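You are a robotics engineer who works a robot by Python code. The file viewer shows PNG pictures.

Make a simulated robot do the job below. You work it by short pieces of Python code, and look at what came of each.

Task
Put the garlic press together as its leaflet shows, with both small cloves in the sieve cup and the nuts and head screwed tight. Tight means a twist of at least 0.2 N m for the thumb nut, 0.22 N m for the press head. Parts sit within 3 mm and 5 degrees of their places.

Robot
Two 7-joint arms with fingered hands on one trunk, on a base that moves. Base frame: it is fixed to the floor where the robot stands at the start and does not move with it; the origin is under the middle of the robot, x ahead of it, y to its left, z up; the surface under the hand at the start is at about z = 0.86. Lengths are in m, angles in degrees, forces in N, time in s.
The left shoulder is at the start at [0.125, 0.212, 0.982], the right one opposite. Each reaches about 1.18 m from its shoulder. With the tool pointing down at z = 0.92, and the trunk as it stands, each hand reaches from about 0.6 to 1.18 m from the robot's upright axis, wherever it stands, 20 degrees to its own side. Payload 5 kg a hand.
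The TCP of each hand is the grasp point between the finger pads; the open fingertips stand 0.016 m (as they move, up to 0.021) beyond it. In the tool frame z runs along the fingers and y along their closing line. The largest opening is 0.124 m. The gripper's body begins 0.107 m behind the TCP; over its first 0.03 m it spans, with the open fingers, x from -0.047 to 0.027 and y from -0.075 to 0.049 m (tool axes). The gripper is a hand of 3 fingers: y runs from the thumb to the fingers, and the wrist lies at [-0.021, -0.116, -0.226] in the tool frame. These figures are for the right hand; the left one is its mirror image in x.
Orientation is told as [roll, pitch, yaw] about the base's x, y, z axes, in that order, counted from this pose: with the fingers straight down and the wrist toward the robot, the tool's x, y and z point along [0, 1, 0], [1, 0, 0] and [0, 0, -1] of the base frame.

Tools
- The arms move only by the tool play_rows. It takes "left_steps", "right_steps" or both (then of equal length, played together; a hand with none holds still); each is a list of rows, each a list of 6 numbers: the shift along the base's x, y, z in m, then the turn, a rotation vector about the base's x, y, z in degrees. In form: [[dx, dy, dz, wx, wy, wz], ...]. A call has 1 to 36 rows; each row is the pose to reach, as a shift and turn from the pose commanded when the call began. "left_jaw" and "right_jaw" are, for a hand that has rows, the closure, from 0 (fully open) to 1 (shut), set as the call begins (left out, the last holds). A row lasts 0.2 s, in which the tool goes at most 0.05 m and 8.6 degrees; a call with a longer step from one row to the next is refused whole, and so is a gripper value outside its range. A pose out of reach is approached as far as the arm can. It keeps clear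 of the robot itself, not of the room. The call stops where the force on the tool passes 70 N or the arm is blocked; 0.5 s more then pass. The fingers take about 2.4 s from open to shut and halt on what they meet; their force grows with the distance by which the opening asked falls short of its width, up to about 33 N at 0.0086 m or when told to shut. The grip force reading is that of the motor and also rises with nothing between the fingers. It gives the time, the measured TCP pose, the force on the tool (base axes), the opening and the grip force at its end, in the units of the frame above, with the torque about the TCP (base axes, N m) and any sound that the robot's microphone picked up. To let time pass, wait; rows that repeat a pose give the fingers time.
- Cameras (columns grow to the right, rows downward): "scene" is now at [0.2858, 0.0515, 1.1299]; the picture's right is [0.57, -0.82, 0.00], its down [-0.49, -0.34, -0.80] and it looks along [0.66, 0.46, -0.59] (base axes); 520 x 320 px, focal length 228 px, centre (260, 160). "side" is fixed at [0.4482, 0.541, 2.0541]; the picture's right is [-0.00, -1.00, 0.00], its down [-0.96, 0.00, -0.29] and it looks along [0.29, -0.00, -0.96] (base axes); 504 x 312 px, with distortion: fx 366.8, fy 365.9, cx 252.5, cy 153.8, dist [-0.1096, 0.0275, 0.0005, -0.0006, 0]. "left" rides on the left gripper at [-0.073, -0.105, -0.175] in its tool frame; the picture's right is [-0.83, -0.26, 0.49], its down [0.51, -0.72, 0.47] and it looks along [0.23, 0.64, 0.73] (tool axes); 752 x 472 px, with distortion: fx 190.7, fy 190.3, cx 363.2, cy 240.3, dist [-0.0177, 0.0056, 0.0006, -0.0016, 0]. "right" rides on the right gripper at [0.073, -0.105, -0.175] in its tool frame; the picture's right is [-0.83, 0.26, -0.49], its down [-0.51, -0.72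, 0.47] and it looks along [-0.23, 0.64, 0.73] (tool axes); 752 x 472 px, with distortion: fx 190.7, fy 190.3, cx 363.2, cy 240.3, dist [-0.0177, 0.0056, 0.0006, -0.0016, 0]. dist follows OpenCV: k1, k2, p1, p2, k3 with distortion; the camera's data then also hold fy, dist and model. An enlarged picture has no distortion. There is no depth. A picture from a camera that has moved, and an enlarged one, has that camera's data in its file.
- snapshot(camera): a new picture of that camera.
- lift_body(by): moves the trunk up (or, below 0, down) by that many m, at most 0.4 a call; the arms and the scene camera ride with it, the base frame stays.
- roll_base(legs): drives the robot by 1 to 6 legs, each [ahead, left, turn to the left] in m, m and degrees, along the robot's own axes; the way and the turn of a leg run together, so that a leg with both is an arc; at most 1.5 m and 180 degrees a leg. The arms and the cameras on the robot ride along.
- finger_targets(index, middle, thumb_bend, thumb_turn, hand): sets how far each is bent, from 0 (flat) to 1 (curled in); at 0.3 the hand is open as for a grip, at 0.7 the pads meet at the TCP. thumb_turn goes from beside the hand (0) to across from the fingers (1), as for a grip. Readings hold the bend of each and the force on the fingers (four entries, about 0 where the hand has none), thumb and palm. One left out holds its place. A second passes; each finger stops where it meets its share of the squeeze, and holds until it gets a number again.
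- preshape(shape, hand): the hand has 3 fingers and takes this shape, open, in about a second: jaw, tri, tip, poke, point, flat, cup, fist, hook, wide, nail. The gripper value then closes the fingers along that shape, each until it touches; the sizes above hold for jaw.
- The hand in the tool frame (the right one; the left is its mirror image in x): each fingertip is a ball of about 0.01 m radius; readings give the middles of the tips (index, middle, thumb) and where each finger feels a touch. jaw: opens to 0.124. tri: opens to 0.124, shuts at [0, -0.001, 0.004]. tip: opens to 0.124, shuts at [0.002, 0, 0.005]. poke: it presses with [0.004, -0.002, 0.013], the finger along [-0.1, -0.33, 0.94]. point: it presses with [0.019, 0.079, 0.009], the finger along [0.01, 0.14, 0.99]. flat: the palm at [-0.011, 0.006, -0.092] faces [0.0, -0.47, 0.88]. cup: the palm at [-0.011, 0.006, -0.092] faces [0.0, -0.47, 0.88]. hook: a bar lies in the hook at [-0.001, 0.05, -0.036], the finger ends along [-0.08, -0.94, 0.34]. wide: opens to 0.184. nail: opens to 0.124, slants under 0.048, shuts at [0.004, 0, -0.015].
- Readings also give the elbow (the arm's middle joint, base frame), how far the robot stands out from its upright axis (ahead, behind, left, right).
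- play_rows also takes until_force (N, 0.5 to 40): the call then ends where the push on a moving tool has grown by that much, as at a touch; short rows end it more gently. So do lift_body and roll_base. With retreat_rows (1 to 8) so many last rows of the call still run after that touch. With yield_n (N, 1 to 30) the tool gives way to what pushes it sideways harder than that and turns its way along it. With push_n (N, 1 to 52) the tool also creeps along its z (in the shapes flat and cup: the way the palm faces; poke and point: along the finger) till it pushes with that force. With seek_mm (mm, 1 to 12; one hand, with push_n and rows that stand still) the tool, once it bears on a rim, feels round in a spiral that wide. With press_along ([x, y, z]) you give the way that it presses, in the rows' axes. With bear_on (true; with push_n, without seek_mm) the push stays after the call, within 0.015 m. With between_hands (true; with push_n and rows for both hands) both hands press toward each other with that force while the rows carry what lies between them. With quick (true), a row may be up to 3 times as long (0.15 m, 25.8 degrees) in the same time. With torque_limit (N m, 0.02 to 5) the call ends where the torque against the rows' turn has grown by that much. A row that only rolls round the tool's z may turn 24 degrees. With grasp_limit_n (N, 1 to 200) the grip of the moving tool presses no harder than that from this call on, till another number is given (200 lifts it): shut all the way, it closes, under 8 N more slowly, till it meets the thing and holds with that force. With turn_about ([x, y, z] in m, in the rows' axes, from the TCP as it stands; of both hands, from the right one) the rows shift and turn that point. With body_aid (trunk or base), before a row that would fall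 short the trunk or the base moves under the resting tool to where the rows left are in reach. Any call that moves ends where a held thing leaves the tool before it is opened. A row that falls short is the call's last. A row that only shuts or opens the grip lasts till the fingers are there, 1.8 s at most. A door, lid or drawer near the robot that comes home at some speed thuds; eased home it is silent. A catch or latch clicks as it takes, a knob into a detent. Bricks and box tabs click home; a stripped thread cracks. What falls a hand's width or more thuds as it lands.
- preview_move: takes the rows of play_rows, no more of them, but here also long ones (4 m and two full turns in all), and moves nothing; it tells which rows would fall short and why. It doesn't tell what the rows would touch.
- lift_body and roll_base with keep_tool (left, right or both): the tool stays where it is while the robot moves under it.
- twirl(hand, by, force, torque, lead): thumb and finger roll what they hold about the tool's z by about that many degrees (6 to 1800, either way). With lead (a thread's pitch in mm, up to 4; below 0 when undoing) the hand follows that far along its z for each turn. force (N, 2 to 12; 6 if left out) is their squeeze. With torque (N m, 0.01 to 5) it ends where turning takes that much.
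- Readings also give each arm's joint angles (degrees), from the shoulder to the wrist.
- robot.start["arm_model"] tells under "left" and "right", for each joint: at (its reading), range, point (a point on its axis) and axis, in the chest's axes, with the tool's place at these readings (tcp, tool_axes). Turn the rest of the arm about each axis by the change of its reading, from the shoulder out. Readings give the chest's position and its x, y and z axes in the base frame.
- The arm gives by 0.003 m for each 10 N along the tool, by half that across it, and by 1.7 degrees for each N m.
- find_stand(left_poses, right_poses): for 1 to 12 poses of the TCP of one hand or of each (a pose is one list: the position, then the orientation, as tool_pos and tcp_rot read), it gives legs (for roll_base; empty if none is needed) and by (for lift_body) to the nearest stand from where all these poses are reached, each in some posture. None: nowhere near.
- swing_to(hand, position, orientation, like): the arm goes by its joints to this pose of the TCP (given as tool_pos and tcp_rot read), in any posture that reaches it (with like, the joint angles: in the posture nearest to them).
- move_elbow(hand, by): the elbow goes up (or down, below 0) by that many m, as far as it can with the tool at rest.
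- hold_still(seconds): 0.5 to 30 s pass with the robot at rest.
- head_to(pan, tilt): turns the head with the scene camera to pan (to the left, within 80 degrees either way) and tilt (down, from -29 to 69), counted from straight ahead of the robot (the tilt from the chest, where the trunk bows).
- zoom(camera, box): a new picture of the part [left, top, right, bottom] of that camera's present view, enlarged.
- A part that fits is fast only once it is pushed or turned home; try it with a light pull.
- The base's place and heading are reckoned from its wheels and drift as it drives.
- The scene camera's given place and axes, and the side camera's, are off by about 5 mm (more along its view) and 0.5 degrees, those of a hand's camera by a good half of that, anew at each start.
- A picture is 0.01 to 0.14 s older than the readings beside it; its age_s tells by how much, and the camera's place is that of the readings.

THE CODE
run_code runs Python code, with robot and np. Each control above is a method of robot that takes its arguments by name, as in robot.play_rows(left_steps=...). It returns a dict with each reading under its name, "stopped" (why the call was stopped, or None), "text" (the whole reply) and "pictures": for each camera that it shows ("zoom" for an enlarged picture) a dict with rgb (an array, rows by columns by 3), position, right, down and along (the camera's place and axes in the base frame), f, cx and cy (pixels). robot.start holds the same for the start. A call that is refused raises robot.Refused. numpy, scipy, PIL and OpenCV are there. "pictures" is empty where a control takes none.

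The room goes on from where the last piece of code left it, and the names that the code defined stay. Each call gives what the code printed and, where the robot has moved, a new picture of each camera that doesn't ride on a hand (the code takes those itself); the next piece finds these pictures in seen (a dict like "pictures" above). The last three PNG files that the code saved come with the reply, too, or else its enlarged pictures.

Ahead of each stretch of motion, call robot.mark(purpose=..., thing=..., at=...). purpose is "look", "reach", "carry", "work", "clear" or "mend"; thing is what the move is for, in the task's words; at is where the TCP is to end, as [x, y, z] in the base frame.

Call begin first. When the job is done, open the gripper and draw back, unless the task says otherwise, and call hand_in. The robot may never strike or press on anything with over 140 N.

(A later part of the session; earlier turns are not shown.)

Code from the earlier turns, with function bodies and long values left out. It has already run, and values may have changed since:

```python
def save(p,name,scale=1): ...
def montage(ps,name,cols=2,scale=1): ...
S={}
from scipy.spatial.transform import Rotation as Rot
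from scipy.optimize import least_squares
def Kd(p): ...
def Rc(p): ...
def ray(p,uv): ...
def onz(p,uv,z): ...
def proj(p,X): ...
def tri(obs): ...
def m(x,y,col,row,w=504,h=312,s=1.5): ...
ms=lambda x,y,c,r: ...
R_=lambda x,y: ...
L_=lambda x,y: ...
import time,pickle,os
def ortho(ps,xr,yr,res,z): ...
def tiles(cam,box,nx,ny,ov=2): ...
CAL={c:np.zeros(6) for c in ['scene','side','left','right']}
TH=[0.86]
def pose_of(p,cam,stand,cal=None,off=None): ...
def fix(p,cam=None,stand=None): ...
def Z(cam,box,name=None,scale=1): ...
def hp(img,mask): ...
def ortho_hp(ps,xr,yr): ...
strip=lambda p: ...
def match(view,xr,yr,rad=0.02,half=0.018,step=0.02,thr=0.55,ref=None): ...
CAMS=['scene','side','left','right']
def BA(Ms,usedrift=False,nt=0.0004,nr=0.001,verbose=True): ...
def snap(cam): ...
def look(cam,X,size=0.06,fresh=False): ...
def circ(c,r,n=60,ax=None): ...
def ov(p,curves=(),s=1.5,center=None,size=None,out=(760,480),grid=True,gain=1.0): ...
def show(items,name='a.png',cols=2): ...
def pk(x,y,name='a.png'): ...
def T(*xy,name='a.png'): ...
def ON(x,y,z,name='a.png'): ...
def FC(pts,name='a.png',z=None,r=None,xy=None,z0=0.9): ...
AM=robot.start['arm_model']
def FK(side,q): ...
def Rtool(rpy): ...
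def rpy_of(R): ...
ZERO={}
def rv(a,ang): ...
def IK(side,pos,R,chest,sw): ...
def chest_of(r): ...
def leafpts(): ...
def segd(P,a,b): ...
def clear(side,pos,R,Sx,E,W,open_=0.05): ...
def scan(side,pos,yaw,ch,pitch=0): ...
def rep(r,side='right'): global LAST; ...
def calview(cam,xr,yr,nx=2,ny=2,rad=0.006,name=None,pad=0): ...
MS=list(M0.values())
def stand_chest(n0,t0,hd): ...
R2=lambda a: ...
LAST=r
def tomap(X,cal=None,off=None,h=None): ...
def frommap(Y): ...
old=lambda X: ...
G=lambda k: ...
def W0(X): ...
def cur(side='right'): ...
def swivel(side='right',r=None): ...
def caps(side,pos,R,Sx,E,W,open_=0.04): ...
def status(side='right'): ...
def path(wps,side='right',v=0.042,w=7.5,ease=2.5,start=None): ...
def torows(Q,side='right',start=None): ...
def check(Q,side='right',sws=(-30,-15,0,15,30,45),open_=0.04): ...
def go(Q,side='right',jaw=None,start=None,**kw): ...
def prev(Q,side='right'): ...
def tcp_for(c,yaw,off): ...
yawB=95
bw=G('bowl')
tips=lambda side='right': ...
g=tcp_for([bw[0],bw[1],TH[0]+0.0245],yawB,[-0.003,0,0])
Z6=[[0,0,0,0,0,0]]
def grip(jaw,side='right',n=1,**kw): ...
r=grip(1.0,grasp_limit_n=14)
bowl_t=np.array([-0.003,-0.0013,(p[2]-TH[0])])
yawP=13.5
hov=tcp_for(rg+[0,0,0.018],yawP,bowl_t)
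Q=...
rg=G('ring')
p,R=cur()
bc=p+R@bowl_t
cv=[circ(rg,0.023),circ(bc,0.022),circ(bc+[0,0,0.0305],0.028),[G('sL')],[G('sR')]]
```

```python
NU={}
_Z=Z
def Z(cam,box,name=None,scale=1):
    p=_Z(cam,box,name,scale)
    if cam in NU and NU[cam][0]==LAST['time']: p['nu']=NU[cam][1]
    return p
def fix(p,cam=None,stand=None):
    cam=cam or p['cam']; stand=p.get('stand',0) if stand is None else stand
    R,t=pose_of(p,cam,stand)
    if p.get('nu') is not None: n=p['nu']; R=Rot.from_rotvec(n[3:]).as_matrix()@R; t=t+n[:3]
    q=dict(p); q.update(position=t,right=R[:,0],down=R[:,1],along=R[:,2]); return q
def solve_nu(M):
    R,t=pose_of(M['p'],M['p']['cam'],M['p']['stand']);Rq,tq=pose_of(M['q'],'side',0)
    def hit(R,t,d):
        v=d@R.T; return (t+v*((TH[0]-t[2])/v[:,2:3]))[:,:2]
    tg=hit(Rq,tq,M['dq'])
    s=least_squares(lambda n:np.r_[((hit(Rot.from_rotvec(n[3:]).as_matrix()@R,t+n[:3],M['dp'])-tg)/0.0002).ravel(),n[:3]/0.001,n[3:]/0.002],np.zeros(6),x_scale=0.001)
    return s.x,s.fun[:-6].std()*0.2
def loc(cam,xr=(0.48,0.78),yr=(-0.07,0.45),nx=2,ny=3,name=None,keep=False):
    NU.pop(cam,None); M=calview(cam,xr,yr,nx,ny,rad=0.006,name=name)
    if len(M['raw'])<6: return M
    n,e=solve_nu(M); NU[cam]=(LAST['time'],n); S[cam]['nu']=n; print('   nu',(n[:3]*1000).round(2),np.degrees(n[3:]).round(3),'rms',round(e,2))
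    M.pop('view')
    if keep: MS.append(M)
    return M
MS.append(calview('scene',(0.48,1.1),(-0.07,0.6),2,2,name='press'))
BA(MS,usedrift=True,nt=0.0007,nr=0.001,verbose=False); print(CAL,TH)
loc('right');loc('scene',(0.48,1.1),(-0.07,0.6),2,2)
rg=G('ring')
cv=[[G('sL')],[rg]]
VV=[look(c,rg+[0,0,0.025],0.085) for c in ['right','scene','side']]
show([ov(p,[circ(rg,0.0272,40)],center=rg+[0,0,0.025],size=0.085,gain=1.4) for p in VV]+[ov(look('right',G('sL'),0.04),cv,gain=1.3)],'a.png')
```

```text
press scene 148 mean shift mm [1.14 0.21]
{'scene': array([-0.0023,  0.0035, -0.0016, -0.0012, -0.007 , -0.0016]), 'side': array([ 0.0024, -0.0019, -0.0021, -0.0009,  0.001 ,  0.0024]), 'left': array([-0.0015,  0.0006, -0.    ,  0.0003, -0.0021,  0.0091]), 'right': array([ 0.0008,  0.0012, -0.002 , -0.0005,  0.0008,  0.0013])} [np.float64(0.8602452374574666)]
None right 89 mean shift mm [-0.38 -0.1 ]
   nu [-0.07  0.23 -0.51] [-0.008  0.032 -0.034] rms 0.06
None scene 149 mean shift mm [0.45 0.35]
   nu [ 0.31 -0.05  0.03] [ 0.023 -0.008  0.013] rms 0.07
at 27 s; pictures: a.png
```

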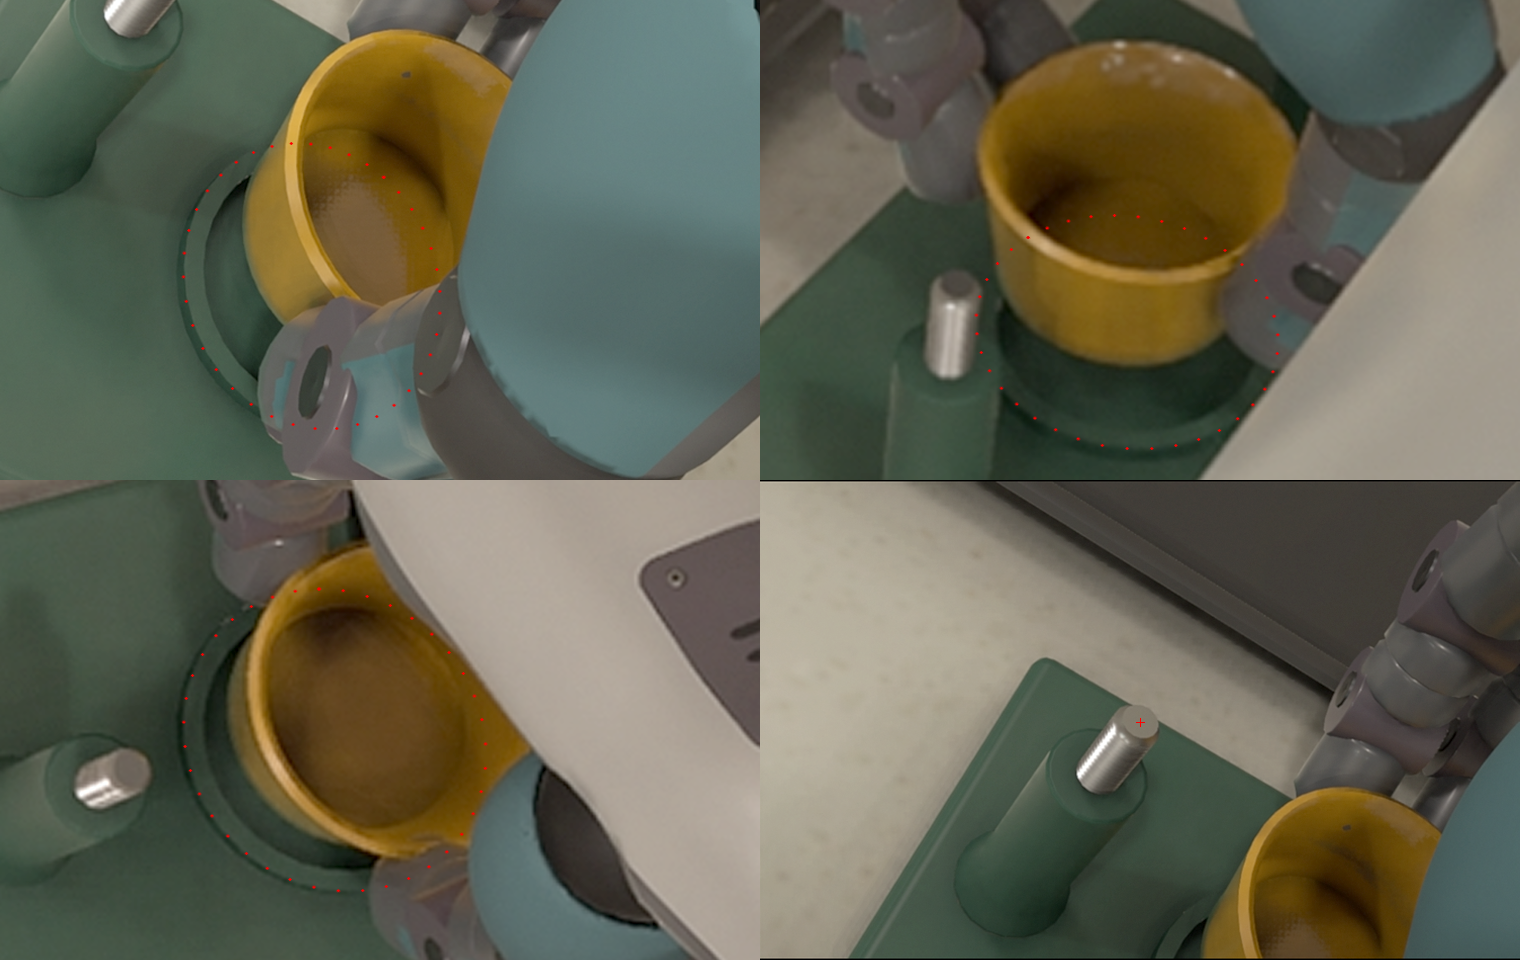

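```python
def FCT(rings,c0,name='a.png',tilt=True):
    """rings: list of (picks, dz along the axis, radius or None). Fits centre of dz=0 and tilt."""
    RS=[[ray(*pk(x,y,name)) for x,y in pts] for pts,_,_ in rings]
    def res(x):
        ax=np.array([x[3],x[4],1.]);ax/=np.linalg.norm(ax);out=[]
        for i,(rs,(_,dz,rr)) in enumerate(zip(RS,rings)):
            c=x[:3]+ax*dz;O=np.array([a for a,b in rs]);V=np.array([b for a,b in rs]);P=O+V*(((c-O)@ax)/(V@ax))[:,None]
            out.append(np.linalg.norm(P-c,axis=1)-(rr if rr else x[5+i]))
        return np.r_[np.concatenate(out),x[3:5]*(0.002 if tilt else 10),1e-5*(x[5:]-0.02)]
    s=least_squares(res,np.r_[c0,0,0,[0.02]*len(rings)],x_scale=0.001);n=sum(len(r) for r in RS)
    print('centre',s.x[:3],'lean x,y deg',np.degrees(s.x[3:5]).round(2),'radii',s.x[5:],'rms',round(s.fun[:n].std()*1000,2)); return s.x
top=[(390,30),(335,52),(296,105),(285,165),(295,235),(322,285),(450,38),(505,72),(1120,40),(1030,68),(978,145),(1030,238),(1150,281),(1225,270),(1290,125),(1220,62),(245,680),(262,612),(310,563),(360,543),(262,757),(310,825),(375,853)]
bot=[(244,225),(255,280),(280,320),(1010,305),(1060,346),(1130,366),(1200,352),(228,710),(245,770)]
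x=FCT([(bot,0.001,None),(top,0.030,None)],bc)
x2=FCT([(bot,0.001,None),(top,0.030,None)],bc,tilt=False)
print(rg,(rg-x[:3])*1000,(rg-x2[:3])*1000)
```

```text
centre [0.5971 0.131  0.9016] lean x,y deg [-0.25 -0.6 ] radii [0.0222 0.028 ] rms 0.4
centre [0.597  0.1308 0.9017] lean x,y deg [-0. -0.] radii [0.0222 0.0279] rms 0.41
[0.5964 0.1281 0.8835] [ -0.7037  -2.8365 -18.0891] [ -0.5752  -2.6394 -18.2104]
at 27 s; pictures: none, as the robot has not moved
```

```python
def rel(rows,side='right',jaw=None,**kw):
    rows=[[float(a) for a in (list(r)+[0]*6)[:6]] for r in rows]
    if jaw is not None: kw[side+'_jaw']=float(jaw)
    p0=cur(side)[0]; r=robot.play_rows(**{side+'_steps':rows},**kw); rep(r,side); status(side); print('   moved mm',((cur(side)[0]-p0)*1000).round(1)); return r
dx,dy=-0.0007,-0.0028
rel([[dx*0.6,dy*0.6,-0.004],[dx,dy,-0.009],[dx,dy,-0.013],[dx,dy,-0.016],[dx,dy,-0.0185],[dx,dy,-0.0205],[dx,dy,-0.022],[dx,dy,-0.0235],[dx,dy,-0.025]],until_force=3)
loc('right');loc('scene',(0.48,1.1),(-0.07,0.6),2,2);snap('side')
VV=[look(c,rg+[0,0,0.015],0.085) for c in ['right','scene','side']]
show([ov(p,[circ(rg,0.0272,40),circ(rg+[0,0,0.026],0.028,40)],center=rg+[0,0,0.015],size=0.085,gain=1.4) for p in VV],'a.png')
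```

```text
stopped stopped in row 8 (right hand): the force on the tool changed by as much as was asked; the commanded pose now lies on the row's line, as far along as the tool got | time 28.9 | tool_pos [0.5988, 0.1283, 0.9055] | tcp_rot [-0.2, 0.0, 13.7] | contact_force [0.6, 0.5, 1.5] | moment [-0.02, 0.01, 0.0] | grip_width 0.0418 | grasp_force 13.9 | joint angles [68.3, 111.7, -107.2, 128.7, 16.5, -22.2, 71.5] | elbow [0.2325, -0.1077, 1.4365] | chest position [0.1284, 0.5617, 1.377]
   >> ["right joints allow a turn about the tool's z of: [120.0, -300.0]", "stopped in row 8 (right hand): the force on the tool changed by as much as was asked; the commanded pose now lies on the row's line, as far along as the tool got"]
   swivel 37 clearance 0.239 leaf_fing tips [[0.0087, 0.0293, 0.0052], [-0.015, 0.03, 0.0047], [-0.0001, -0.0357, 0.0042]] ff [9.2, 5.5, 0.0, 0.0, 13.7, 0.1]
   moved mm [ -1.3  -5.7 -19.5]
None right 86 mean shift mm [-1.53  0.94]
   nu [-1.41  1.08 -0.59] [ 0.024 -0.021 -0.004] rms 0.07
None scene 148 mean shift mm [0.35 0.3 ]
   nu [ 0.22 -0.15 -0.24] [ 0.022 -0.017  0.014] rms 0.08
at 29 s; pictures: scene, side, a.png
```

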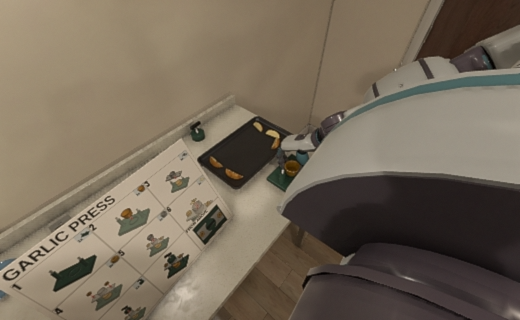

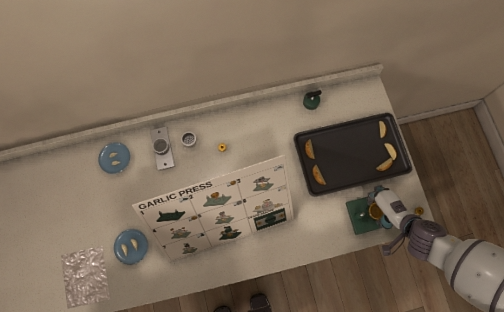

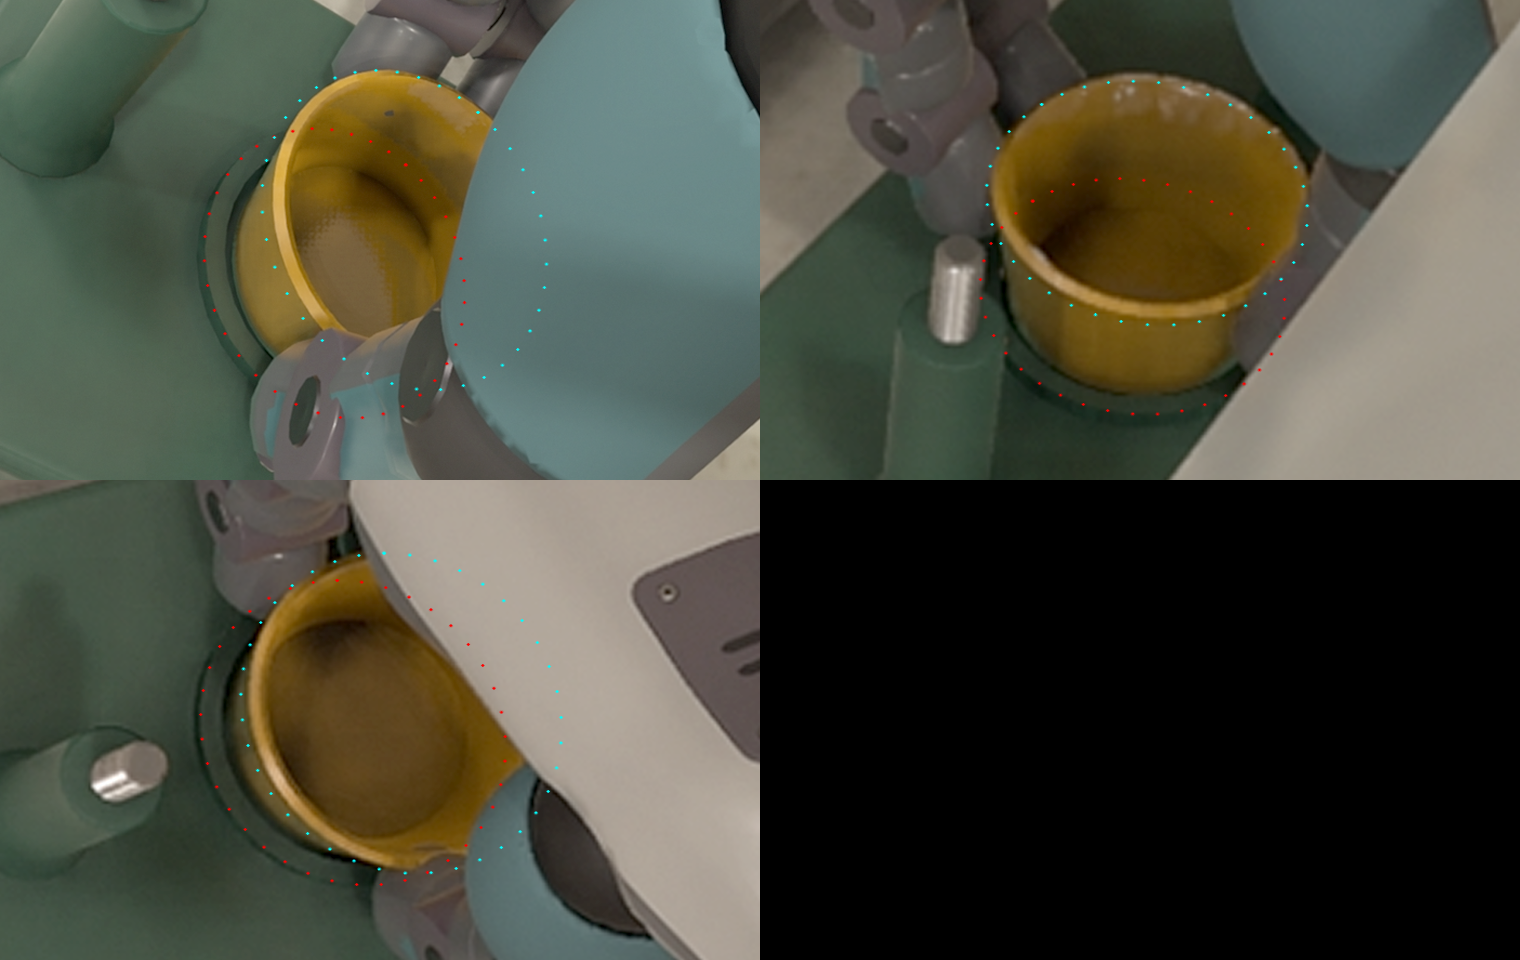

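```python
top=[(385,71),(330,88),(288,135),(273,200),(287,275),(320,331),(450,85),(490,118),(1150,72),(1050,96),(991,180),(1040,268),(1160,315),(1240,300),(1308,185),(1250,102),(249,690),(265,620),(310,574),(360,553),(268,768),(315,835),(375,865),(420,869)]
bot=[(236,255),(250,318),(275,355),(1020,335),(1075,378),(1150,394),(1220,375),(229,705),(245,775)]
x=FCT([(bot,0.001,0.0222),(top,0.030,0.028)],rg); print((rg-x[:3])*1000)
```

```text
centre [0.5972 0.127  0.8804] lean x,y deg [-0.63 -0.6 ] radii [0.02 0.02] rms 0.44
[-0.7834  1.1272  3.1092]
at 29 s; pictures: none, as the robot has not moved
```

```python
rel([[-0.0005,0.0009,-0.0005],[-0.0005,0.0009,-0.0015],[-0.0005,0.0009,-0.0025]],until_force=3)
robot.mark(purpose='clear',thing='bowl',at=[float(a) for a in cur()[0]+[0,0,0.1]])
grip(0.42)
loc('right');loc('scene',(0.48,1.1),(-0.07,0.6),2,2);snap('side')
VV=[look(c,rg+[0,0,0.015],0.085) for c in ['right','scene','side']]
show([ov(p,[circ(rg,0.0272,40),circ(rg+[0,0,0.026],0.028,40)],center=rg+[0,0,0.015],size=0.085,gain=1.4,out=(520,480)) for p in VV],'a.png',3)
```

```text
stopped stopped in row 3 (right hand): the force on the tool changed by as much as was asked; the commanded pose now lies on the row's line, as far along as the tool got | time 30.2 | tool_pos [0.5978, 0.1307, 0.9056] | tcp_rot [-0.2, 0.0, 13.7] | contact_force [0.4, -0.1, 0.6] | moment [-0.06, 0.02, 0.0] | grip_width 0.0418 | grasp_force 14.6 | joint angles [68.4, 111.7, -107.3, 128.8, 16.3, -22.3, 71.6] | elbow [0.2325, -0.1077, 1.4365] | chest position [0.1283, 0.5616, 1.377]
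   >> ["right joints allow a turn about the tool's z of: [120.0, -300.0]", "stopped in row 3 (right hand): the force on the tool changed by as much as was asked; the commanded pose now lies on the row's line, as far along as the tool got"]
   swivel 37 clearance 0.236 leaf_fing tips [[0.0087, 0.0293, 0.0052], [-0.015, 0.03, 0.0047], [-0.0001, -0.0357, 0.0042]] ff [9.4, 5.6, 0.0, 0.0, 13.9, 0.0]
   moved mm [-1.   2.4  0.1]
stopped None | time 31.7 | tool_pos [0.598, 0.1307, 0.9053] | tcp_rot [-0.1, 0.0, 13.7] | contact_force [-0.7, 0.3, -0.2] | moment [-0.02, -0.05, -0.02] | grip_width 0.0709 | grasp_force 0.1 | joint angles [68.5, 111.7, -107.4, 128.7, 16.2, -22.3, 71.7] | elbow [0.2322, -0.1089, 1.4364] | chest position [0.1284, 0.5616, 1.377]
   >> ["right joints allow a turn about the tool's z of: [120.0, -300.0]"]
   swivel 37 clearance 0.235 leaf_fing tips [[0.0095, 0.0447, 0.0046], [-0.0166, 0.046, 0.0047], [0.0, -0.0471, 0.0044]] ff [0.0, 0.1, 0.0, 0.0, 0.0, 0.1]
None right 82 mean shift mm [0.78 0.89]
   nu [0.83 0.63 1.14] [-0.072  0.071  0.08 ] rms 0.08
None scene 150 mean shift mm [0.32 0.32]
   nu [ 0.21 -0.19  0.02] [ 0.028 -0.007  0.016] rms 0.08
at 32 s; pictures: scene, side, a.png
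```

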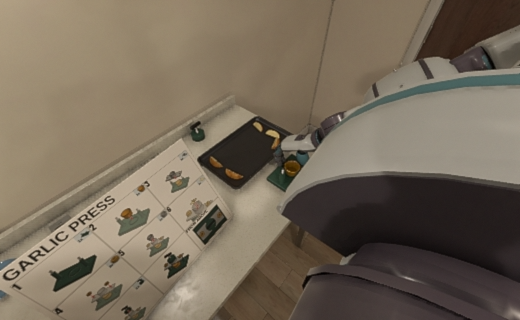

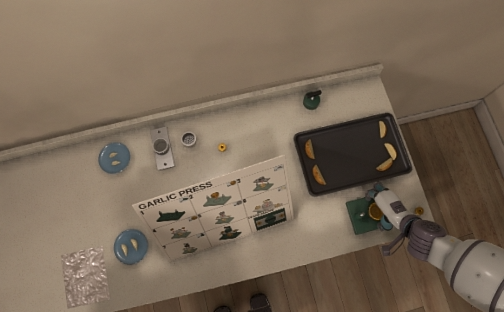

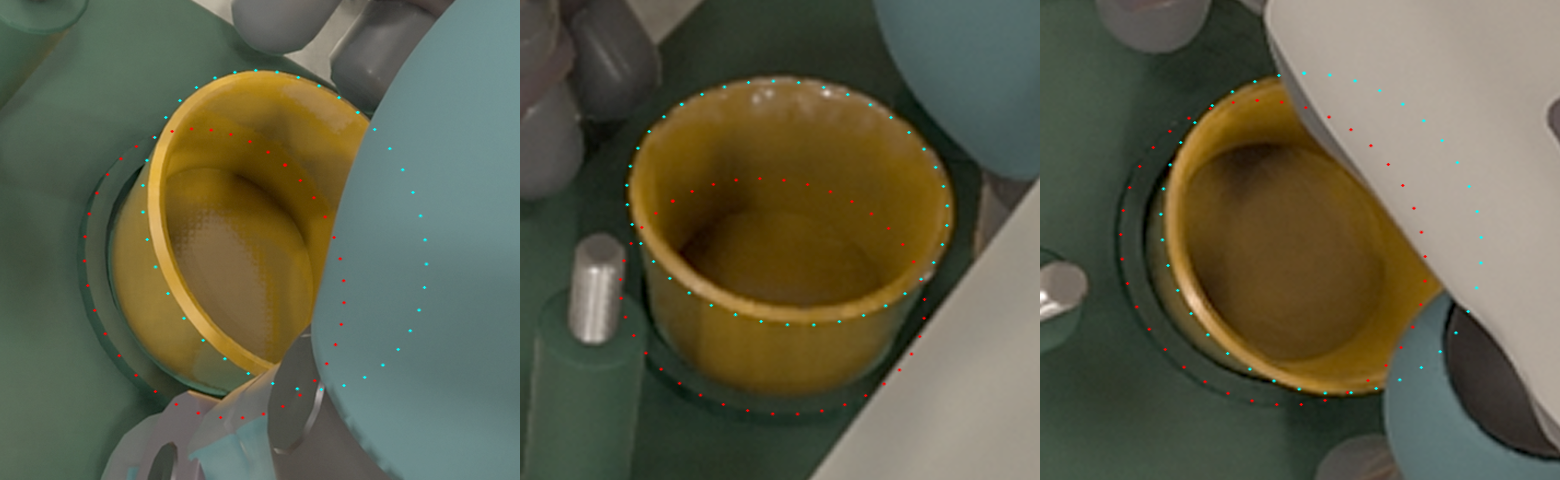

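```python
rs=robot.snapshot(camera='right'); print([k for k in rs.keys()]); print(rs['text'][:300])
p,R=cur(); c=rs['pictures']['right']; print(R.T@(c['position']-p), S['right']['position'],c['position'])
c0=robot.start['pictures']['right'];print(Rtool(robot.start['right_tcp_rot']).T@(c0['position']-np.array(robot.start['right_tool_pos'])))
for M in MS:
    if M['p']['cam']=='right': print(M.get('name'),M['p']['position'])
br=G('bridge'); yb=np.degrees(np.arctan2(*(G('Hf')-G('Hn'))[1::-1])); print(br,yb)
yawBr=yb+90
hov=tcp_for([br[0],br[1],TH[0]+0.09],yawBr,[-0.003,0,0])
p=cur()[0]
Q=path([(p+[0,0,0.085],yawP),([0.70,0.20,1.12],40),([0.86,0.48,1.17],85),([hov[0]+0.012,hov[1]-0.05,1.09],yawBr-2),(hov,yawBr)]);print(len(Q));check(Q,sws=(-22,0,15,25,36,45))
gq=np.r_[hov-[0,0,0.06],0,0,yawBr]; check([gq],sws=(-22,0,15,25,36,45,50))
```

```text
['stopped', 'text', 'taken', 'pictures']
taken
[ 0.0727 -0.1068 -0.1737] [0.477  0.1763 1.0789] [0.477  0.1763 1.0789]
[ 0.0736 -0.1042 -0.1757]
None [0.5851 0.1485 1.2604]
up [0.5857 0.1483 1.6393]
st1 [0.6454 0.8874 1.6409]
bowlhover [0.8337 0.4441 1.13  ]
bowlgrasp [0.8303 0.4415 1.0613]
bowlplace [0.4789 0.1794 1.1019]
[0.8241 0.8302 0.897 ] 14.18222495860536
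29
  sw -22 min clear -0.003 leaf_barrel at row 29/29; end -0.003; rows w/o IK 0
  sw 0 min clear 0.048 leaf_barrel at row 29/29; end 0.048; rows w/o IK 0
  sw 15 min clear 0.057 wall_fore at row 27/29; end 0.057; rows w/o IK 0
  sw 25 min clear 0.057 wall_fore at row 27/29; end 0.057; rows w/o IK 0
  sw 36 min clear 0.057 wall_fore at row 27/29; end 0.057; rows w/o IK 0
  sw 45 min clear 0.057 wall_fore at row 27/29; end 0.057; rows w/o IK 0
  sw -22 min clear -0.035 leaf_fore at row 1/1; end -0.035; rows w/o IK 0
  sw 0 min clear 0.012 leaf_barrel at row 1/1; end 0.012; rows w/o IK 0
  sw 15 min clear 0.043 leaf_barrel at row 1/1; end 0.043; rows w/o IK 0
  sw 25 min clear 0.057 wall_fore at row 1/1; end 0.057; rows w/o IK 0
  sw 36 min clear 0.057 wall_fore at row 1/1; end 0.057; rows w/o IK 0
  sw 45 min clear 0.057 wall_fore at row 1/1; end 0.057; rows w/o IK 0
  sw 50 min clear 0.057 wall_fore at row 1/1; end 0.057; rows w/o IK 0
at 32 s; pictures: none, as the robot has not moved
```

```python
def FKJ(side,q):
    z=ZERO[side];R=np.eye(3);t=np.zeros(3);P=[];Ax=[]
    for i in range(7):
        p=z['pts'][i];P.append(R@p+t);Ax.append(R@z['ax'][i]);Ri=rv(z['ax'][i],np.radians(q[i]));t=R@(p-Ri@p)+t;R=R@Ri
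    tp=R@z['t']+t;P=np.array(P);Ax=np.array(Ax)
    return tp,R@z['R'],np.r_[np.cross(Ax,tp-P).T,Ax.T],P
def simIK(q0,Q,ch,side='right',Wt=None,sub=4):
    q=np.array(q0,float);out=[];cp,cR=ch;Wi=np.diag(np.ones(7) if Wt is None else Wt)
    tp,Rt,_,_=FKJ(side,q);prevq=np.r_[cR@tp+cp,rpy_of(cR@Rt)]
    for g in Q:
        for s in range(1,sub+1):
            gg=prevq+(g-prevq)*s/sub;pt=cR.T@(gg[:3]-cp);Rg=cR.T@Rtool(gg[3:])
            for it in range(2):
                tp,Rt,J,_=FKJ(side,q);e=np.r_[pt-tp,Rot.from_matrix(Rg@Rt.T).as_rotvec()]
                q=q+np.degrees(Wi@J.T@np.linalg.solve(J@Wi@J.T+1e-6*np.eye(6),e))
        prevq=g;out.append(q.copy())
    return np.array(out)
def sw_of(q,ch,side='right'):
    return swivel(side,{'chest position':ch[0],'chest axes':ch[1].T,side+'_joint angles':q})
ch=chest_of(LAST)
Qa=path([([0.8853,0.5657,1.0842],89),([0.8977,0.5536,0.9533],95)],start=([0.769,0.8516,1.4655],[0,-0.3,18]))
qa=simIK([104.6,13.7,-56.4,90.7,57.0,-111.9,61.1],Qa,ch);print(qa[-1].round(1),sw_of(qa[-1],ch)[0],'actual [60.6, 45.5, -52.5, 81.7, 92.6, -70.5, -54.4] -23')
Qb=path([([0.8941,0.5484,0.9555],95),([0.86,0.37,1.04],80),([0.69,0.17,1.05],35),([0.6012,0.1311,1.0],14.5),([0.5982,0.1311,0.9267],13.5)],start=([0.8941,0.5514,0.8855],[0,0,95]))
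qb=simIK([57.3,43.9,-53.7,78.0,91.9,-66.5,-58.8],Qb,ch);print(qb[-1].round(1),[round(sw_of(q,ch)[0]) for q in qb],'actual [65.6, 113.2, -102.9, 130.3, 20.4, -22.5, 69.1] 36')
qc=simIK(LAST['right_joint angles'],Q,ch);print([round(sw_of(q,ch)[0]) for q in qc],qc[-1].round(1))
```

```text
[ 57.6  43.7 -47.3  81.2  89.6 -73.2 -54.9] -26.854024682173108 actual [60.6, 45.5, -52.5, 81.7, 92.6, -70.5, -54.4] -23
[  73.6  114.1 -108.5  130.1   26.7  -23.6   60.9] [-22, -22, -22, -21, -20, -18, -15, -12, -7, -1, 7, 15, 23, 30, 38, 41, 36, 33, 32, 33, 33] actual [65.6, 113.2, -102.9, 130.3, 20.4, -22.5, 69.1] 36
[37, 37, 37, 38, 42, 50, 60, 67, 71, 74, 76, 77, 78, 79, 80, 81, 81, 81, 82, 82, 82, 82, 82, 82, 82, 81, 80, 79, 79] [-60.7 183.2  12.5  75.2  45.6  37.3  63.3]
at 32 s; pictures: none, as the robot has not moved
```

```python
EST=[np.array([0.4778,0.1769,1.0800])-Rtool([0,0,13.6])@np.array([0.073,-0.105,-0.175]),np.array([-0.1,0,13.6])]
def simcheck(Q,side='right',open_=0.04,verbose=False,q0=None):
    ch=chest_of(LAST);qs=simIK(LAST[side+'_joint angles'] if q0 is None else q0,Q,ch,side);rng=np.array(AM[side]['range']);cs=[];sws=[]
    for g,q in zip(Q,qs):
        sw,Sx,E,W=sw_of(q,ch,side);cs.append(clear(side,g[:3],Rtool(g[3:]),Sx,E,W,open_));sws.append(round(sw))
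    k=int(np.argmin([c[0] for c in cs]));mg=np.minimum(qs-rng[:,0],rng[:,1]-qs).min(0)
    print('rows',len(Q),'sw',sws,'\n  min clear %.3f %s row %d'%(cs[k][0],cs[k][1],k+1),'margins',mg.round(0),'min|q6|',np.abs(qs[:,5]).min().round(0),'max step',np.abs(np.diff(qs,axis=0)).max(0).round(0) if len(qs)>1 else '','end',qs[-1].round(0))
    if verbose: print(qs.round(0))
    return qs
p=EST[0]
for mid in ([([0.69,0.17,1.05],35),([0.86,0.40,1.08],80)],[([0.68,0.17,1.06],45),([0.86,0.42,1.12],85)],[([0.66,0.16,1.06],50),([0.86,0.45,1.14],90)],[([0.72,0.18,1.08],30),([0.87,0.45,1.14],75)],[([0.70,0.19,1.09],40),([0.86,0.45,1.14],85)]):
    Q=path([(p+[0,0,0.085],yawP)]+mid+[([hov[0]+0.012,hov[1]-0.05,1.07],yawBr-2),(hov,yawBr)],start=EST);qs=simcheck(Q)
simcheck(Q,verbose=True);
```

```text
rows 28 sw [37, 37, 37, 39, 44, 52, 60, 65, 69, 72, 74, 75, 76, 77, 77, 77, 77, 77, 78, 78, 79, 79, 80, 80, 79, 78, 78, 77] 
  min clear 0.057 wall_fore row 26 margins [  5. -35.  41.  10. 110.  74. 101.] min|q6| 1.0 max step [18.  5. 15.  4. 10. 10.  9.] end [-61. 182.  14.  75.  43.  37.  65.]
rows 29 sw [37, 37, 37, 40, 45, 53, 59, 64, 67, 69, 71, 72, 73, 74, 75, 75, 75, 75, 76, 76, 76, 76, 77, 77, 77, 76, 75, 75, 75] 
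  min clear 0.057 wall_fore row 27 margins [  5. -34.  41.  10. 116.  73. 101.] min|q6| 1.0 max step [15.  3. 12.  4.  9.  9.  7.] end [-61. 181.  16.  75.  40.  35.  67.]
rows 30 sw [37, 37, 37, 40, 46, 53, 59, 63, 66, 68, 69, 70, 71, 71, 72, 73, 74, 74, 74, 74, 75, 75, 75, 75, 76, 75, 75, 74, 73, 73] 
  min clear 0.057 wall_fore row 28 margins [  4. -33.  41.  10. 120.  70. 101.] min|q6| 2.0 max step [13.  4. 10.  3.  8.  9.  7.] end [-62. 180.  17.  75.  37.  35.  68.]
rows 28 sw [37, 37, 37, 38, 40, 45, 54, 65, 71, 75, 78, 80, 81, 83, 83, 84, 84, 84, 84, 84, 85, 85, 85, 85, 84, 83, 82, 82] 
  min clear 0.057 wall_fore row 26 margins [  6. -38.  41.  10.  99.  71. 101.] min|q6| 1.0 max step [17.  8. 13.  4. 10. 11.  7.] end [-60. 185.  10.  75.  50.  39.  61.]
rows 28 sw [37, 37, 37, 39, 44, 53, 62, 67, 71, 73, 75, 76, 78, 78, 79, 79, 79, 80, 80, 80, 80, 81, 81, 80, 80, 79, 78, 78] 
  min clear 0.057 wall_fore row 26 margins [  5. -36.  41.  10. 110.  71. 101.] min|q6| 1.0 max step [18.  6. 14.  4. 10. 10.  8.] end [-61. 183.  13.  75.  44.  37.  64.]
rows 28 sw [37, 37, 37, 39, 44, 53, 62, 67, 71, 73, 75, 76, 78, 78, 79, 79, 79, 80, 80, 80, 80, 81, 81, 80, 80, 79, 78, 78] 
  min clear 0.057 wall_fore row 26 margins [  5. -36.  41.  10. 110.  71. 101.] min|q6| 1.0 max step [18.  6. 14.  4. 10. 10.  8.] end [-61. 183.  13.  75.  44.  37.  64.]
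[[  68.  112. -106.  129.   17.  -22.   71.]
 [  64.  114. -101.  131.   22.  -22.   68.]
 [  59.  118.  -93.  133.   29.  -21.   64.]
 [  51.  121.  -83.  134.   38.  -18.   59.]
 [  36.  123.  -68.  132.   48.  -11.   51.]
 [  19.  127.  -54.  129.   54.   -1.   47.]
 [   5.  133.  -45.  126.   54.   10.   49.]
 [  -3.  137.  -39.  122.   51.   17.   52.]
 [ -10.  141.  -33.  119.   48.   23.   55.]
 [ -15.  144.  -28.  115.   46.   28.   57.]
 [ -19.  147.  -24.  111.   44.   32.   58.]
 [ -23.  149.  -20.  107.   42.   36.   59.]
 [ -26.  152.  -16.  104.   41.   39.   60.]
 [ -29.  155.  -12.  100.   40.   42.   61.]
 [ -31.  157.   -9.   98.   39.   44.   61.]
 [ -33.  160.   -6.   97.   40.   44.   62.]
 [ -35.  162.   -3.   96.   40.   44.   62.]
 [ -36.  165.   -1.   95.   41.   43.   63.]
 [ -38.  167.    2.   94.   41.   43.   64.]
 [ -40.  170.    4.   92.   42.   43.   64.]
 [ -42.  173.    6.   90.   42.   42.   65.]
 [ -44.  175.    8.   88.   43.   42.   66.]
 [ -47.  178.   10.   85.   43.   42.   67.]
 [ -50.  180.   11.   82.   44.   41.   67.]
 [ -54.  181.   12.   80.   44.   39.   66.]
 [ -58.  182.   13.   77.   44.   38.   65.]
 [ -60.  183.   13.   76.   44.   37.   64.]
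 [ -61.  183.   13.   75.   44.   37.   64.]]
at 32 s; pictures: none, as the robot has not moved
```

```python
def jpath(q0,q1,side='right',open_=0.04,n=25,verbose=False):
    ch=chest_of(LAST);out=[];cs=[]
    for s in np.linspace(0,1,n):
        q=np.array(q0)*(1-s)+np.array(q1)*s;tp,Rt,_,_=FKJ(side,q);pos=ch[1]@tp+ch[0];R=ch[1]@Rt;sw,Sx,E,W=sw_of(q,ch,side)
        c=clear(side,pos,R,Sx,E,W,open_);cs.append(c);out.append(np.r_[pos,rpy_of(R),sw,c[0]])
    out=np.array(out);k=out[:,-1].argmin();a,b=out[0,:3],out[-1,:3]
    dev=max(segd(o[None,:3],a,b) for o in out)
    print('swing: min clear %.3f %s at %d; dev %.3f; zmin %.3f; max tilt %.0f'%(cs[k][0],cs[k][1],k,dev,out[:,2].min(),np.hypot(out[:,3],out[:,4]).max()))
    if verbose: print(out[::2].round(3))
    return out
def qfor(pos,yaw,sw,side='right',near=None):
    o,E,W=IK(side,pos,Rtool([0,0,yaw] if np.isscalar(yaw) else yaw),chest_of(LAST),sw)
    near=np.array(LAST[side+'_joint angles'] if near is None else near)
    return min([q for m,q in o],key=lambda q:np.abs(q-near).sum()) if o else None
Qup=path([(p+[0,0,0.11],yawP)],start=EST);qs=simcheck(Qup)
for z in (0.97,1.05,1.15):
    for sw in (25,35):
        q1=qfor([hov[0],hov[1],z],yawBr,sw);print(z,sw,q1.round(0));jpath(qs[-1],q1,verbose=(z==1.05 and sw==35))
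```

```text
rows 6 sw [37, 37, 37, 37, 38, 38] 
  min clear 0.235 leaf_fing row 1 margins [102.  25.  41.   9. 128.  93. 101.] min|q6| 20.0 max step [4. 3. 6. 2. 6. 1. 3.] end [ 53. 122. -85. 135.  36. -20.  61.]
0.97 25 [ 102.   22. -119.   76.  -44.   38.  121.]
swing: min clear -0.020 leaf_cam at 14; dev 0.103; zmin 0.937; max tilt 30
0.97 35 [ 108.   19. -129.   76.  -29.   34.  113.]
swing: min clear -0.027 leaf_cam at 14; dev 0.104; zmin 0.918; max tilt 30
1.05 25 [ 109.   24. -119.   79.  -44.   41.  125.]
swing: min clear -0.025 leaf_cam at 15; dev 0.104; zmin 0.973; max tilt 34
1.05 35 [ 114.   20. -129.   79.  -30.   37.  117.]
swing: min clear -0.025 leaf_cam at 14; dev 0.107; zmin 0.957; max tilt 33
[[  0.597   0.131   1.015   0.     -0.     13.5    38.008   0.249]
 [  0.646   0.181   0.99    6.367  -5.51   17.174  33.272   0.2  ]
 [  0.69    0.241   0.972  11.94  -10.541  21.485  28.742   0.154]
 [  0.728   0.308   0.961  16.51  -15.101  26.668  24.585   0.114]
 [  0.758   0.381   0.957  19.824 -19.131  32.926  21.054   0.08 ]
 [  0.78    0.455   0.959  21.628 -22.467  40.416  18.436   0.047]
 [  0.794   0.528   0.965  21.736 -24.824  49.189  16.972   0.011]
 [  0.801   0.598   0.974  20.138 -25.809  59.096  16.811  -0.025]
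 [  0.802   0.66    0.984  17.096 -24.989  69.691  18.002  -0.013]
 [  0.803   0.715   0.996  13.125 -22.018  80.251  20.51    0.024]
 [  0.804   0.761   1.009   8.787 -16.758  89.952  24.25    0.064]
 [  0.81    0.799   1.027   4.425  -9.314  98.095  29.117   0.074]
 [  0.821   0.829   1.05   -0.      0.    104.182  35.005   0.057]]
1.15 25 [ 116.   25. -117.   81.  -41.   46.  128.]
swing: min clear 0.007 leaf_cam at 14; dev 0.113; zmin 0.996; max tilt 37
1.15 35 [ 122.   21. -127.   81.  -28.   42.  120.]
swing: min clear -0.002 leaf_cam at 14; dev 0.117; zmin 0.984; max tilt 37
at 32 s; pictures: none, as the robot has not moved
```

```python
ph=np.r_[G('ring')[:2],1.0]
for sw in (22,35):
  for mid in ([([0.87,0.42,1.08],85),([0.70,0.17,1.06],35)],[([0.88,0.40,1.06],80),([0.72,0.14,1.04],25)],[([0.88,0.40,1.06],100),([0.72,0.12,1.04],70)],[([0.86,0.42,1.16],85),([0.70,0.17,1.15],35)]):
    Q=path([([hov[0]+0.012,hov[1]-0.05,1.07],yawBr-2)]+mid+[(ph,yawP)],start=(hov,[0,0,yawBr]));qs=simcheck(Q,q0=qfor(hov,yawBr,sw,near=[100,20,-120,76,-44,38,121]))
print('out')
for mid in ([([0.69,0.17,1.02],35),([0.86,0.37,1.04],80)],[([0.69,0.17,1.0],25),([0.86,0.37,1.03],70)],[([0.69,0.19,1.0],15),([0.86,0.37,1.03],60)]):
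    Q=path([(p+[0.003,0,0.075],yawP)]+mid,start=EST);qs=simcheck(Q)
```

```text
rows 25 sw [22, 22, 22, 22, 22, 22, 21, 21, 20, 20, 19, 18, 17, 16, 13, 10, 6, 2, -2, -5, -7, -7, -7, -7, -7] 
  min clear 0.057 wall_fore row 2 margins [ 42.  14.  19.  10.  44.  60. -21.] min|q6| 38.0 max step [3. 7. 2. 4. 8. 2. 8.] end [ 122.  133. -123.  134. -120.   54.  193.]
rows 26 sw [22, 22, 22, 22, 22, 22, 22, 21, 21, 20, 20, 19, 18, 18, 16, 14, 11, 7, 3, -1, -3, -5, -6, -6, -6, -6] 
  min clear 0.057 wall_fore row 2 margins [ 43.  15.  17.  10.  44.  62. -22.] min|q6| 38.0 max step [3. 7. 2. 5. 8. 2. 9.] end [ 120.  132. -122.  134. -120.   53.  194.]
rows 31 sw [22, 22, 23, 22, 22, 21, 21, 20, 19, 18, 18, 17, 17, 16, 15, 14, 13, 12, 10, 7, 5, 3, 2, 2, 3, 4, 5, 5, 4, 3, 3] 
  min clear 0.057 wall_fore row 1 margins [ 54.  19.  28.  10.  43.  52. -28.] min|q6| 38.0 max step [ 3.  6.  2.  5.  9.  4. 13.] end [ 110.  128. -118.  134. -121.   46.  200.]
rows 27 sw [22, 22, 22, 22, 22, 22, 21, 20, 19, 18, 17, 15, 14, 12, 9, 6, 1, -5, -10, -14, -17, -18, -18, -17, -16, -15, -15] 
  min clear 0.057 wall_fore row 2 margins [ 33.  11.  21.  10.  44.  46. -17.] min|q6| 38.0 max step [3. 7. 4. 4. 7. 3. 8.] end [ 130.  136. -125.  134. -120.   60.  189.]
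rows 25 sw [35, 35, 36, 36, 36, 35, 35, 34, 34, 33, 32, 31, 30, 29, 27, 24, 16, 25, 34, 42, 50, 59, 66, 70, 71] 
  min clear 0.057 wall_fore row 2 margins [-29.  42. -94.  10. 100.  74.  16.] min|q6| 4.0 max step [20.  8. 27.  4. 13. 11. 12.] end [ 184.   51. -241.  134.  -44.  -24.  155.]
rows 26 sw [35, 35, 36, 36, 36, 36, 35, 35, 34, 34, 33, 32, 32, 31, 30, 28, 26, 27, 34, 42, 50, 59, 65, 69, 72, 73] 
  min clear 0.057 wall_fore row 2 margins [-19.  42. -93.  10. 105.  77.  13.] min|q6| 5.0 max step [18.  6. 19.  5.  8. 10.  9.] end [ 182.   50. -240.  134.  -46.  -25.  157.]
rows 31 sw [35, 36, 36, 36, 36, 35, 34, 33, 32, 31, 30, 29, 29, 28, 26, 25, 22, 18, 12, 5, -3, -9, -11, -12, -13, -13, -14, -14, -15, -16, -16] 
  min clear 0.057 wall_fore row 1 margins [ 28.  10.   2.  10.  44.  45. -17.] min|q6| 33.0 max step [4. 8. 6. 5. 7. 4. 9.] end [ 131.  137. -125.  134. -120.   61.  189.]
rows 27 sw [35, 35, 36, 36, 36, 35, 35, 34, 33, 32, 31, 29, 28, 26, 24, 19, 11, 15, 24, 31, 37, 45, 55, 64, 71, 74, 75] 
  min clear 0.057 wall_fore row 2 margins [-42.  42. -92.  10. 102.  65.   5.] min|q6| 0.0 max step [28.  9. 30.  4. 12. 11. 11.] end [ 179.   49. -239.  134.  -48.  -27.  160.]
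out
rows 14 sw [37, 37, 37, 39, 44, 52, 60, 65, 69, 72, 74, 76, 76, 77] 
  min clear 0.121 leaf_fing row 12 margins [ 27.  -1.  41.  11. 109.  76. 101.] min|q6| 1.0 max step [20.  5. 16.  4. 10. 10.  9.] end [-39. 148. -10.  97.  41.  39.  54.]
rows 14 sw [37, 37, 37, 37, 36, 36, 36, 32, 21, 6, -7, -16, -19, -20] 
  min clear 0.123 leaf_hand row 14 margins [ 81.  30.  41.  11.  71.  47. 101.] min|q6| 15.0 max step [12. 11. 13.  4. 15. 14. 19.] end [ 39.  64. -26. 100.  89. -68. -34.]
rows 15 sw [37, 37, 37, 35, 31, 27, 23, 19, 14, 10, 6, 2, -1, -3, -3] 
  min clear 0.117 leaf_hand row 13 margins [102.  30.  41.  11.  73.  64. 101.] min|q6| 21.0 max step [ 5.  5.  8.  4.  8.  4. 13.] end [ 60.  75. -58. 103.  91. -51. -20.]
at 32 s; pictures: none, as the robot has not moved
```

```python
def FKJ(side,q):
    z=ZERO[side];R=np.eye(3);t=np.zeros(3);P=[];Ax=[]
    for i in range(7):
        p=z['pts'][i];a=z['ax'][i];P.append(R@p+t);Ax.append(R@a)
        K=np.array([[0,-a[2],a[1]],[a[2],0,-a[0]],[-a[1],a[0],0]]);th=q[i]*np.pi/180;Ri=np.eye(3)+np.sin(th)*K+(1-np.cos(th))*K@K
        t=R@(p-Ri@p)+t;R=R@Ri
    tp=R@z['t']+t;P=np.array(P);Ax=np.array(Ax)
    return tp,R@z['R'],np.r_[np.cross(Ax,tp-P).T,Ax.T],P
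def evalpath(Q,q0=None,side='right'):
    ch=chest_of(LAST);qs=simIK(LAST[side+'_joint angles'] if q0 is None else q0,Q,ch,side,sub=1);rng=np.array(AM[side]['range']);cs=[];sws=[]
    for g,q in list(zip(Q,qs))[::-1][::2]:
        sw,Sx,E,W=sw_of(q,ch,side);cs.append(clear(side,g[:3],Rtool(g[3:]),Sx,E,W,0.04)[0]);sws.append(sw)
    return dict(sw=sws[0],cl=min(cs),mg=np.minimum(qs-rng[:,0],rng[:,1]-qs).min(),q6=(-qs[:,5]).min(),st=np.abs(np.diff(qs,axis=0)).max(),n=len(Q),q=qs[-1])
t0=time.time();res=[]
for y1 in (5,15,25):
  for a in ((0.70,0.17),(0.70,0.22),(0.69,0.26)):
    for y2 in (45,65):
      for z2 in (1.04,1.12):
        Q=path([(p+[0.003,0,0.075],yawP),([*a,1.0],y1),([0.87,0.38,z2],y2),([hov[0]+0.02,hov[1]-0.1,1.12],yawBr-8),(hov,yawBr)],start=EST)
        e=evalpath(Q);print(y1,a,y2,z2,{k:np.round(v,3) for k,v in e.items() if k!='q'})
print(time.time()-t0)
```

```text
5 (0.7, 0.17) 45 1.04 {'sw': np.float64(-20.787), 'cl': np.float64(-0.0), 'mg': np.float64(10.909), 'q6': np.float64(21.298), 'st': np.float64(10.976), 'n': np.int64(28)}
5 (0.7, 0.17) 45 1.12 {'sw': np.float64(-23.123), 'cl': np.float64(-0.006), 'mg': np.float64(10.874), 'q6': np.float64(21.282), 'st': np.float64(9.804), 'n': np.int64(28)}
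5 (0.7, 0.17) 65 1.04 {'sw': np.float64(-20.956), 'cl': np.float64(-0.001), 'mg': np.float64(10.912), 'q6': np.float64(21.3), 'st': np.float64(13.101), 'n': np.int64(30)}
5 (0.7, 0.17) 65 1.12 {'sw': np.float64(-23.12), 'cl': np.float64(-0.005), 'mg': np.float64(10.926), 'q6': np.float64(21.306), 'st': np.float64(13.43), 'n': np.int64(30)}
5 (0.7, 0.22) 45 1.04 {'sw': np.float64(-17.263), 'cl': np.float64(0.007), 'mg': np.float64(10.033), 'q6': np.float64(21.282), 'st': np.float64(12.521), 'n': np.int64(28)}
5 (0.7, 0.22) 45 1.12 {'sw': np.float64(-19.2), 'cl': np.float64(0.003), 'mg': np.float64(10.078), 'q6': np.float64(21.269), 'st': np.float64(12.189), 'n': np.int64(28)}
5 (0.7, 0.22) 65 1.04 {'sw': np.float64(-16.898), 'cl': np.float64(0.008), 'mg': np.float64(10.059), 'q6': np.float64(21.269), 'st': np.float64(13.689), 'n': np.int64(30)}
5 (0.7, 0.22) 65 1.12 {'sw': np.float64(-18.74), 'cl': np.float64(0.004), 'mg': np.float64(10.103), 'q6': np.float64(21.276), 'st': np.float64(13.351), 'n': np.int64(30)}
5 (0.69, 0.26) 45 1.04 {'sw': np.float64(-14.761), 'cl': np.float64(0.013), 'mg': np.float64(7.441), 'q6': np.float64(21.311), 'st': np.float64(13.028), 'n': np.int64(29)}
5 (0.69, 0.26) 45 1.12 {'sw': np.float64(-16.551), 'cl': np.float64(0.009), 'mg': np.float64(7.522), 'q6': np.float64(21.297), 'st': np.float64(12.667), 'n': np.int64(29)}
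5 (0.69, 0.26) 65 1.04 {'sw': np.float64(-14.207), 'cl': np.float64(0.014), 'mg': np.float64(7.497), 'q6': np.float64(21.296), 'st': np.float64(13.961), 'n': np.int64(31)}
5 (0.69, 0.26) 65 1.12 {'sw': np.float64(-15.929), 'cl': np.float64(0.01), 'mg': np.float64(7.556), 'q6': np.float64(21.303), 'st': np.float64(13.322), 'n': np.int64(31)}
15 (0.7, 0.17) 45 1.04 {'sw': np.float64(-27.927), 'cl': np.float64(-0.016), 'mg': np.float64(10.918), 'q6': np.float64(21.328), 'st': np.float64(8.353), 'n': np.int64(28)}
15 (0.7, 0.17) 45 1.12 {'sw': np.float64(-30.436), 'cl': np.float64(-0.021), 'mg': np.float64(10.875), 'q6': np.float64(21.303), 'st': np.float64(8.3), 'n': np.int64(28)}
15 (0.7, 0.17) 65 1.04 {'sw': np.float64(-29.017), 'cl': np.float64(-0.018), 'mg': np.float64(10.828), 'q6': np.float64(21.276), 'st': np.float64(14.92), 'n': np.int64(28)}
15 (0.7, 0.17) 65 1.12 {'sw': np.float64(-31.298), 'cl': np.float64(-0.023), 'mg': np.float64(10.827), 'q6': np.float64(21.275), 'st': np.float64(14.264), 'n': np.int64(28)}
15 (0.7, 0.22) 45 1.04 {'sw': np.float64(-22.766), 'cl': np.float64(-0.005), 'mg': np.float64(10.829), 'q6': np.float64(21.277), 'st': np.float64(11.638), 'n': np.int64(27)}
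15 (0.7, 0.22) 45 1.12 {'sw': np.float64(-24.637), 'cl': np.float64(-0.009), 'mg': np.float64(10.861), 'q6': np.float64(21.319), 'st': np.float64(9.241), 'n': np.int64(28)}
15 (0.7, 0.22) 65 1.04 {'sw': np.float64(-22.685), 'cl': np.float64(-0.005), 'mg': np.float64(10.824), 'q6': np.float64(21.309), 'st': np.float64(14.769), 'n': np.int64(29)}
15 (0.7, 0.22) 65 1.12 {'sw': np.float64(-24.558), 'cl': np.float64(-0.009), 'mg': np.float64(10.863), 'q6': np.float64(21.314), 'st': np.float64(14.284), 'n': np.int64(29)}
15 (0.69, 0.26) 45 1.04 {'sw': np.float64(-19.246), 'cl': np.float64(0.003), 'mg': np.float64(8.935), 'q6': np.float64(21.324), 'st': np.float64(12.998), 'n': np.int64(28)}
15 (0.69, 0.26) 45 1.12 {'sw': np.float64(-21.023), 'cl': np.float64(-0.001), 'mg': np.float64(8.988), 'q6': np.float64(21.293), 'st': np.float64(10.99), 'n': np.int64(28)}
15 (0.69, 0.26) 65 1.04 {'sw': np.float64(-18.9), 'cl': np.float64(0.004), 'mg': np.float64(8.93), 'q6': np.float64(21.277), 'st': np.float64(15.198), 'n': np.int64(29)}
15 (0.69, 0.26) 65 1.12 {'sw': np.float64(-20.619), 'cl': np.float64(0.0), 'mg': np.float64(8.992), 'q6': np.float64(21.283), 'st': np.float64(15.284), 'n': np.int64(29)}
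25 (0.7, 0.17) 45 1.04 {'sw': np.float64(-40.477), 'cl': np.float64(-0.042), 'mg': np.float64(10.918), 'q6': np.float64(16.251), 'st': np.float64(12.171), 'n': np.int64(28)}
25 (0.7, 0.17) 45 1.12 {'sw': np.float64(-42.696), 'cl': np.float64(-0.047), 'mg': np.float64(10.875), 'q6': np.float64(16.277), 'st': np.float64(18.147), 'n': np.int64(28)}
25 (0.7, 0.17) 65 1.04 {'sw': np.float64(-42.731), 'cl': np.float64(-0.047), 'mg': np.float64(10.918), 'q6': np.float64(15.606), 'st': np.float64(20.859), 'n': np.int64(28)}
25 (0.7, 0.17) 65 1.12 {'sw': np.float64(30.748), 'cl': np.float64(0.057), 'mg': np.float64(-12.932), 'q6': np.float64(15.186), 'st': np.float64(25.052), 'n': np.int64(28)}
25 (0.7, 0.22) 45 1.04 {'sw': np.float64(-30.63), 'cl': np.float64(-0.021), 'mg': np.float64(10.831), 'q6': np.float64(21.279), 'st': np.float64(8.591), 'n': np.int64(27)}
25 (0.7, 0.22) 45 1.12 {'sw': np.float64(-32.403), 'cl': np.float64(-0.025), 'mg': np.float64(10.902), 'q6': np.float64(21.32), 'st': np.float64(8.606), 'n': np.int64(28)}
25 (0.7, 0.22) 65 1.04 {'sw': np.float64(-31.191), 'cl': np.float64(-0.023), 'mg': np.float64(10.819), 'q6': np.float64(21.271), 'st': np.float64(15.087), 'n': np.int64(27)}
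25 (0.7, 0.22) 65 1.12 {'sw': np.float64(-32.756), 'cl': np.float64(-0.026), 'mg': np.float64(10.901), 'q6': np.float64(21.319), 'st': np.float64(13.686), 'n': np.int64(28)}
25 (0.69, 0.26) 45 1.04 {'sw': np.float64(-25.209), 'cl': np.float64(-0.01), 'mg': np.float64(10.014), 'q6': np.float64(21.339), 'st': np.float64(8.403), 'n': np.int64(28)}
25 (0.69, 0.26) 45 1.12 {'sw': np.float64(-26.938), 'cl': np.float64(-0.014), 'mg': np.float64(10.078), 'q6': np.float64(21.307), 'st': np.float64(8.489), 'n': np.int64(28)}
25 (0.69, 0.26) 65 1.04 {'sw': np.float64(-25.103), 'cl': np.float64(-0.01), 'mg': np.float64(9.919), 'q6': np.float64(21.314), 'st': np.float64(15.9), 'n': np.int64(28)}
25 (0.69, 0.26) 65 1.12 {'sw': np.float64(-26.705), 'cl': np.float64(-0.013), 'mg': np.float64(10.002), 'q6': np.float64(21.295), 'st': np.float64(14.065), 'n': np.int64(28)}
3.6800334453582764
at 32 s; pictures: none, as the robot has not moved
```

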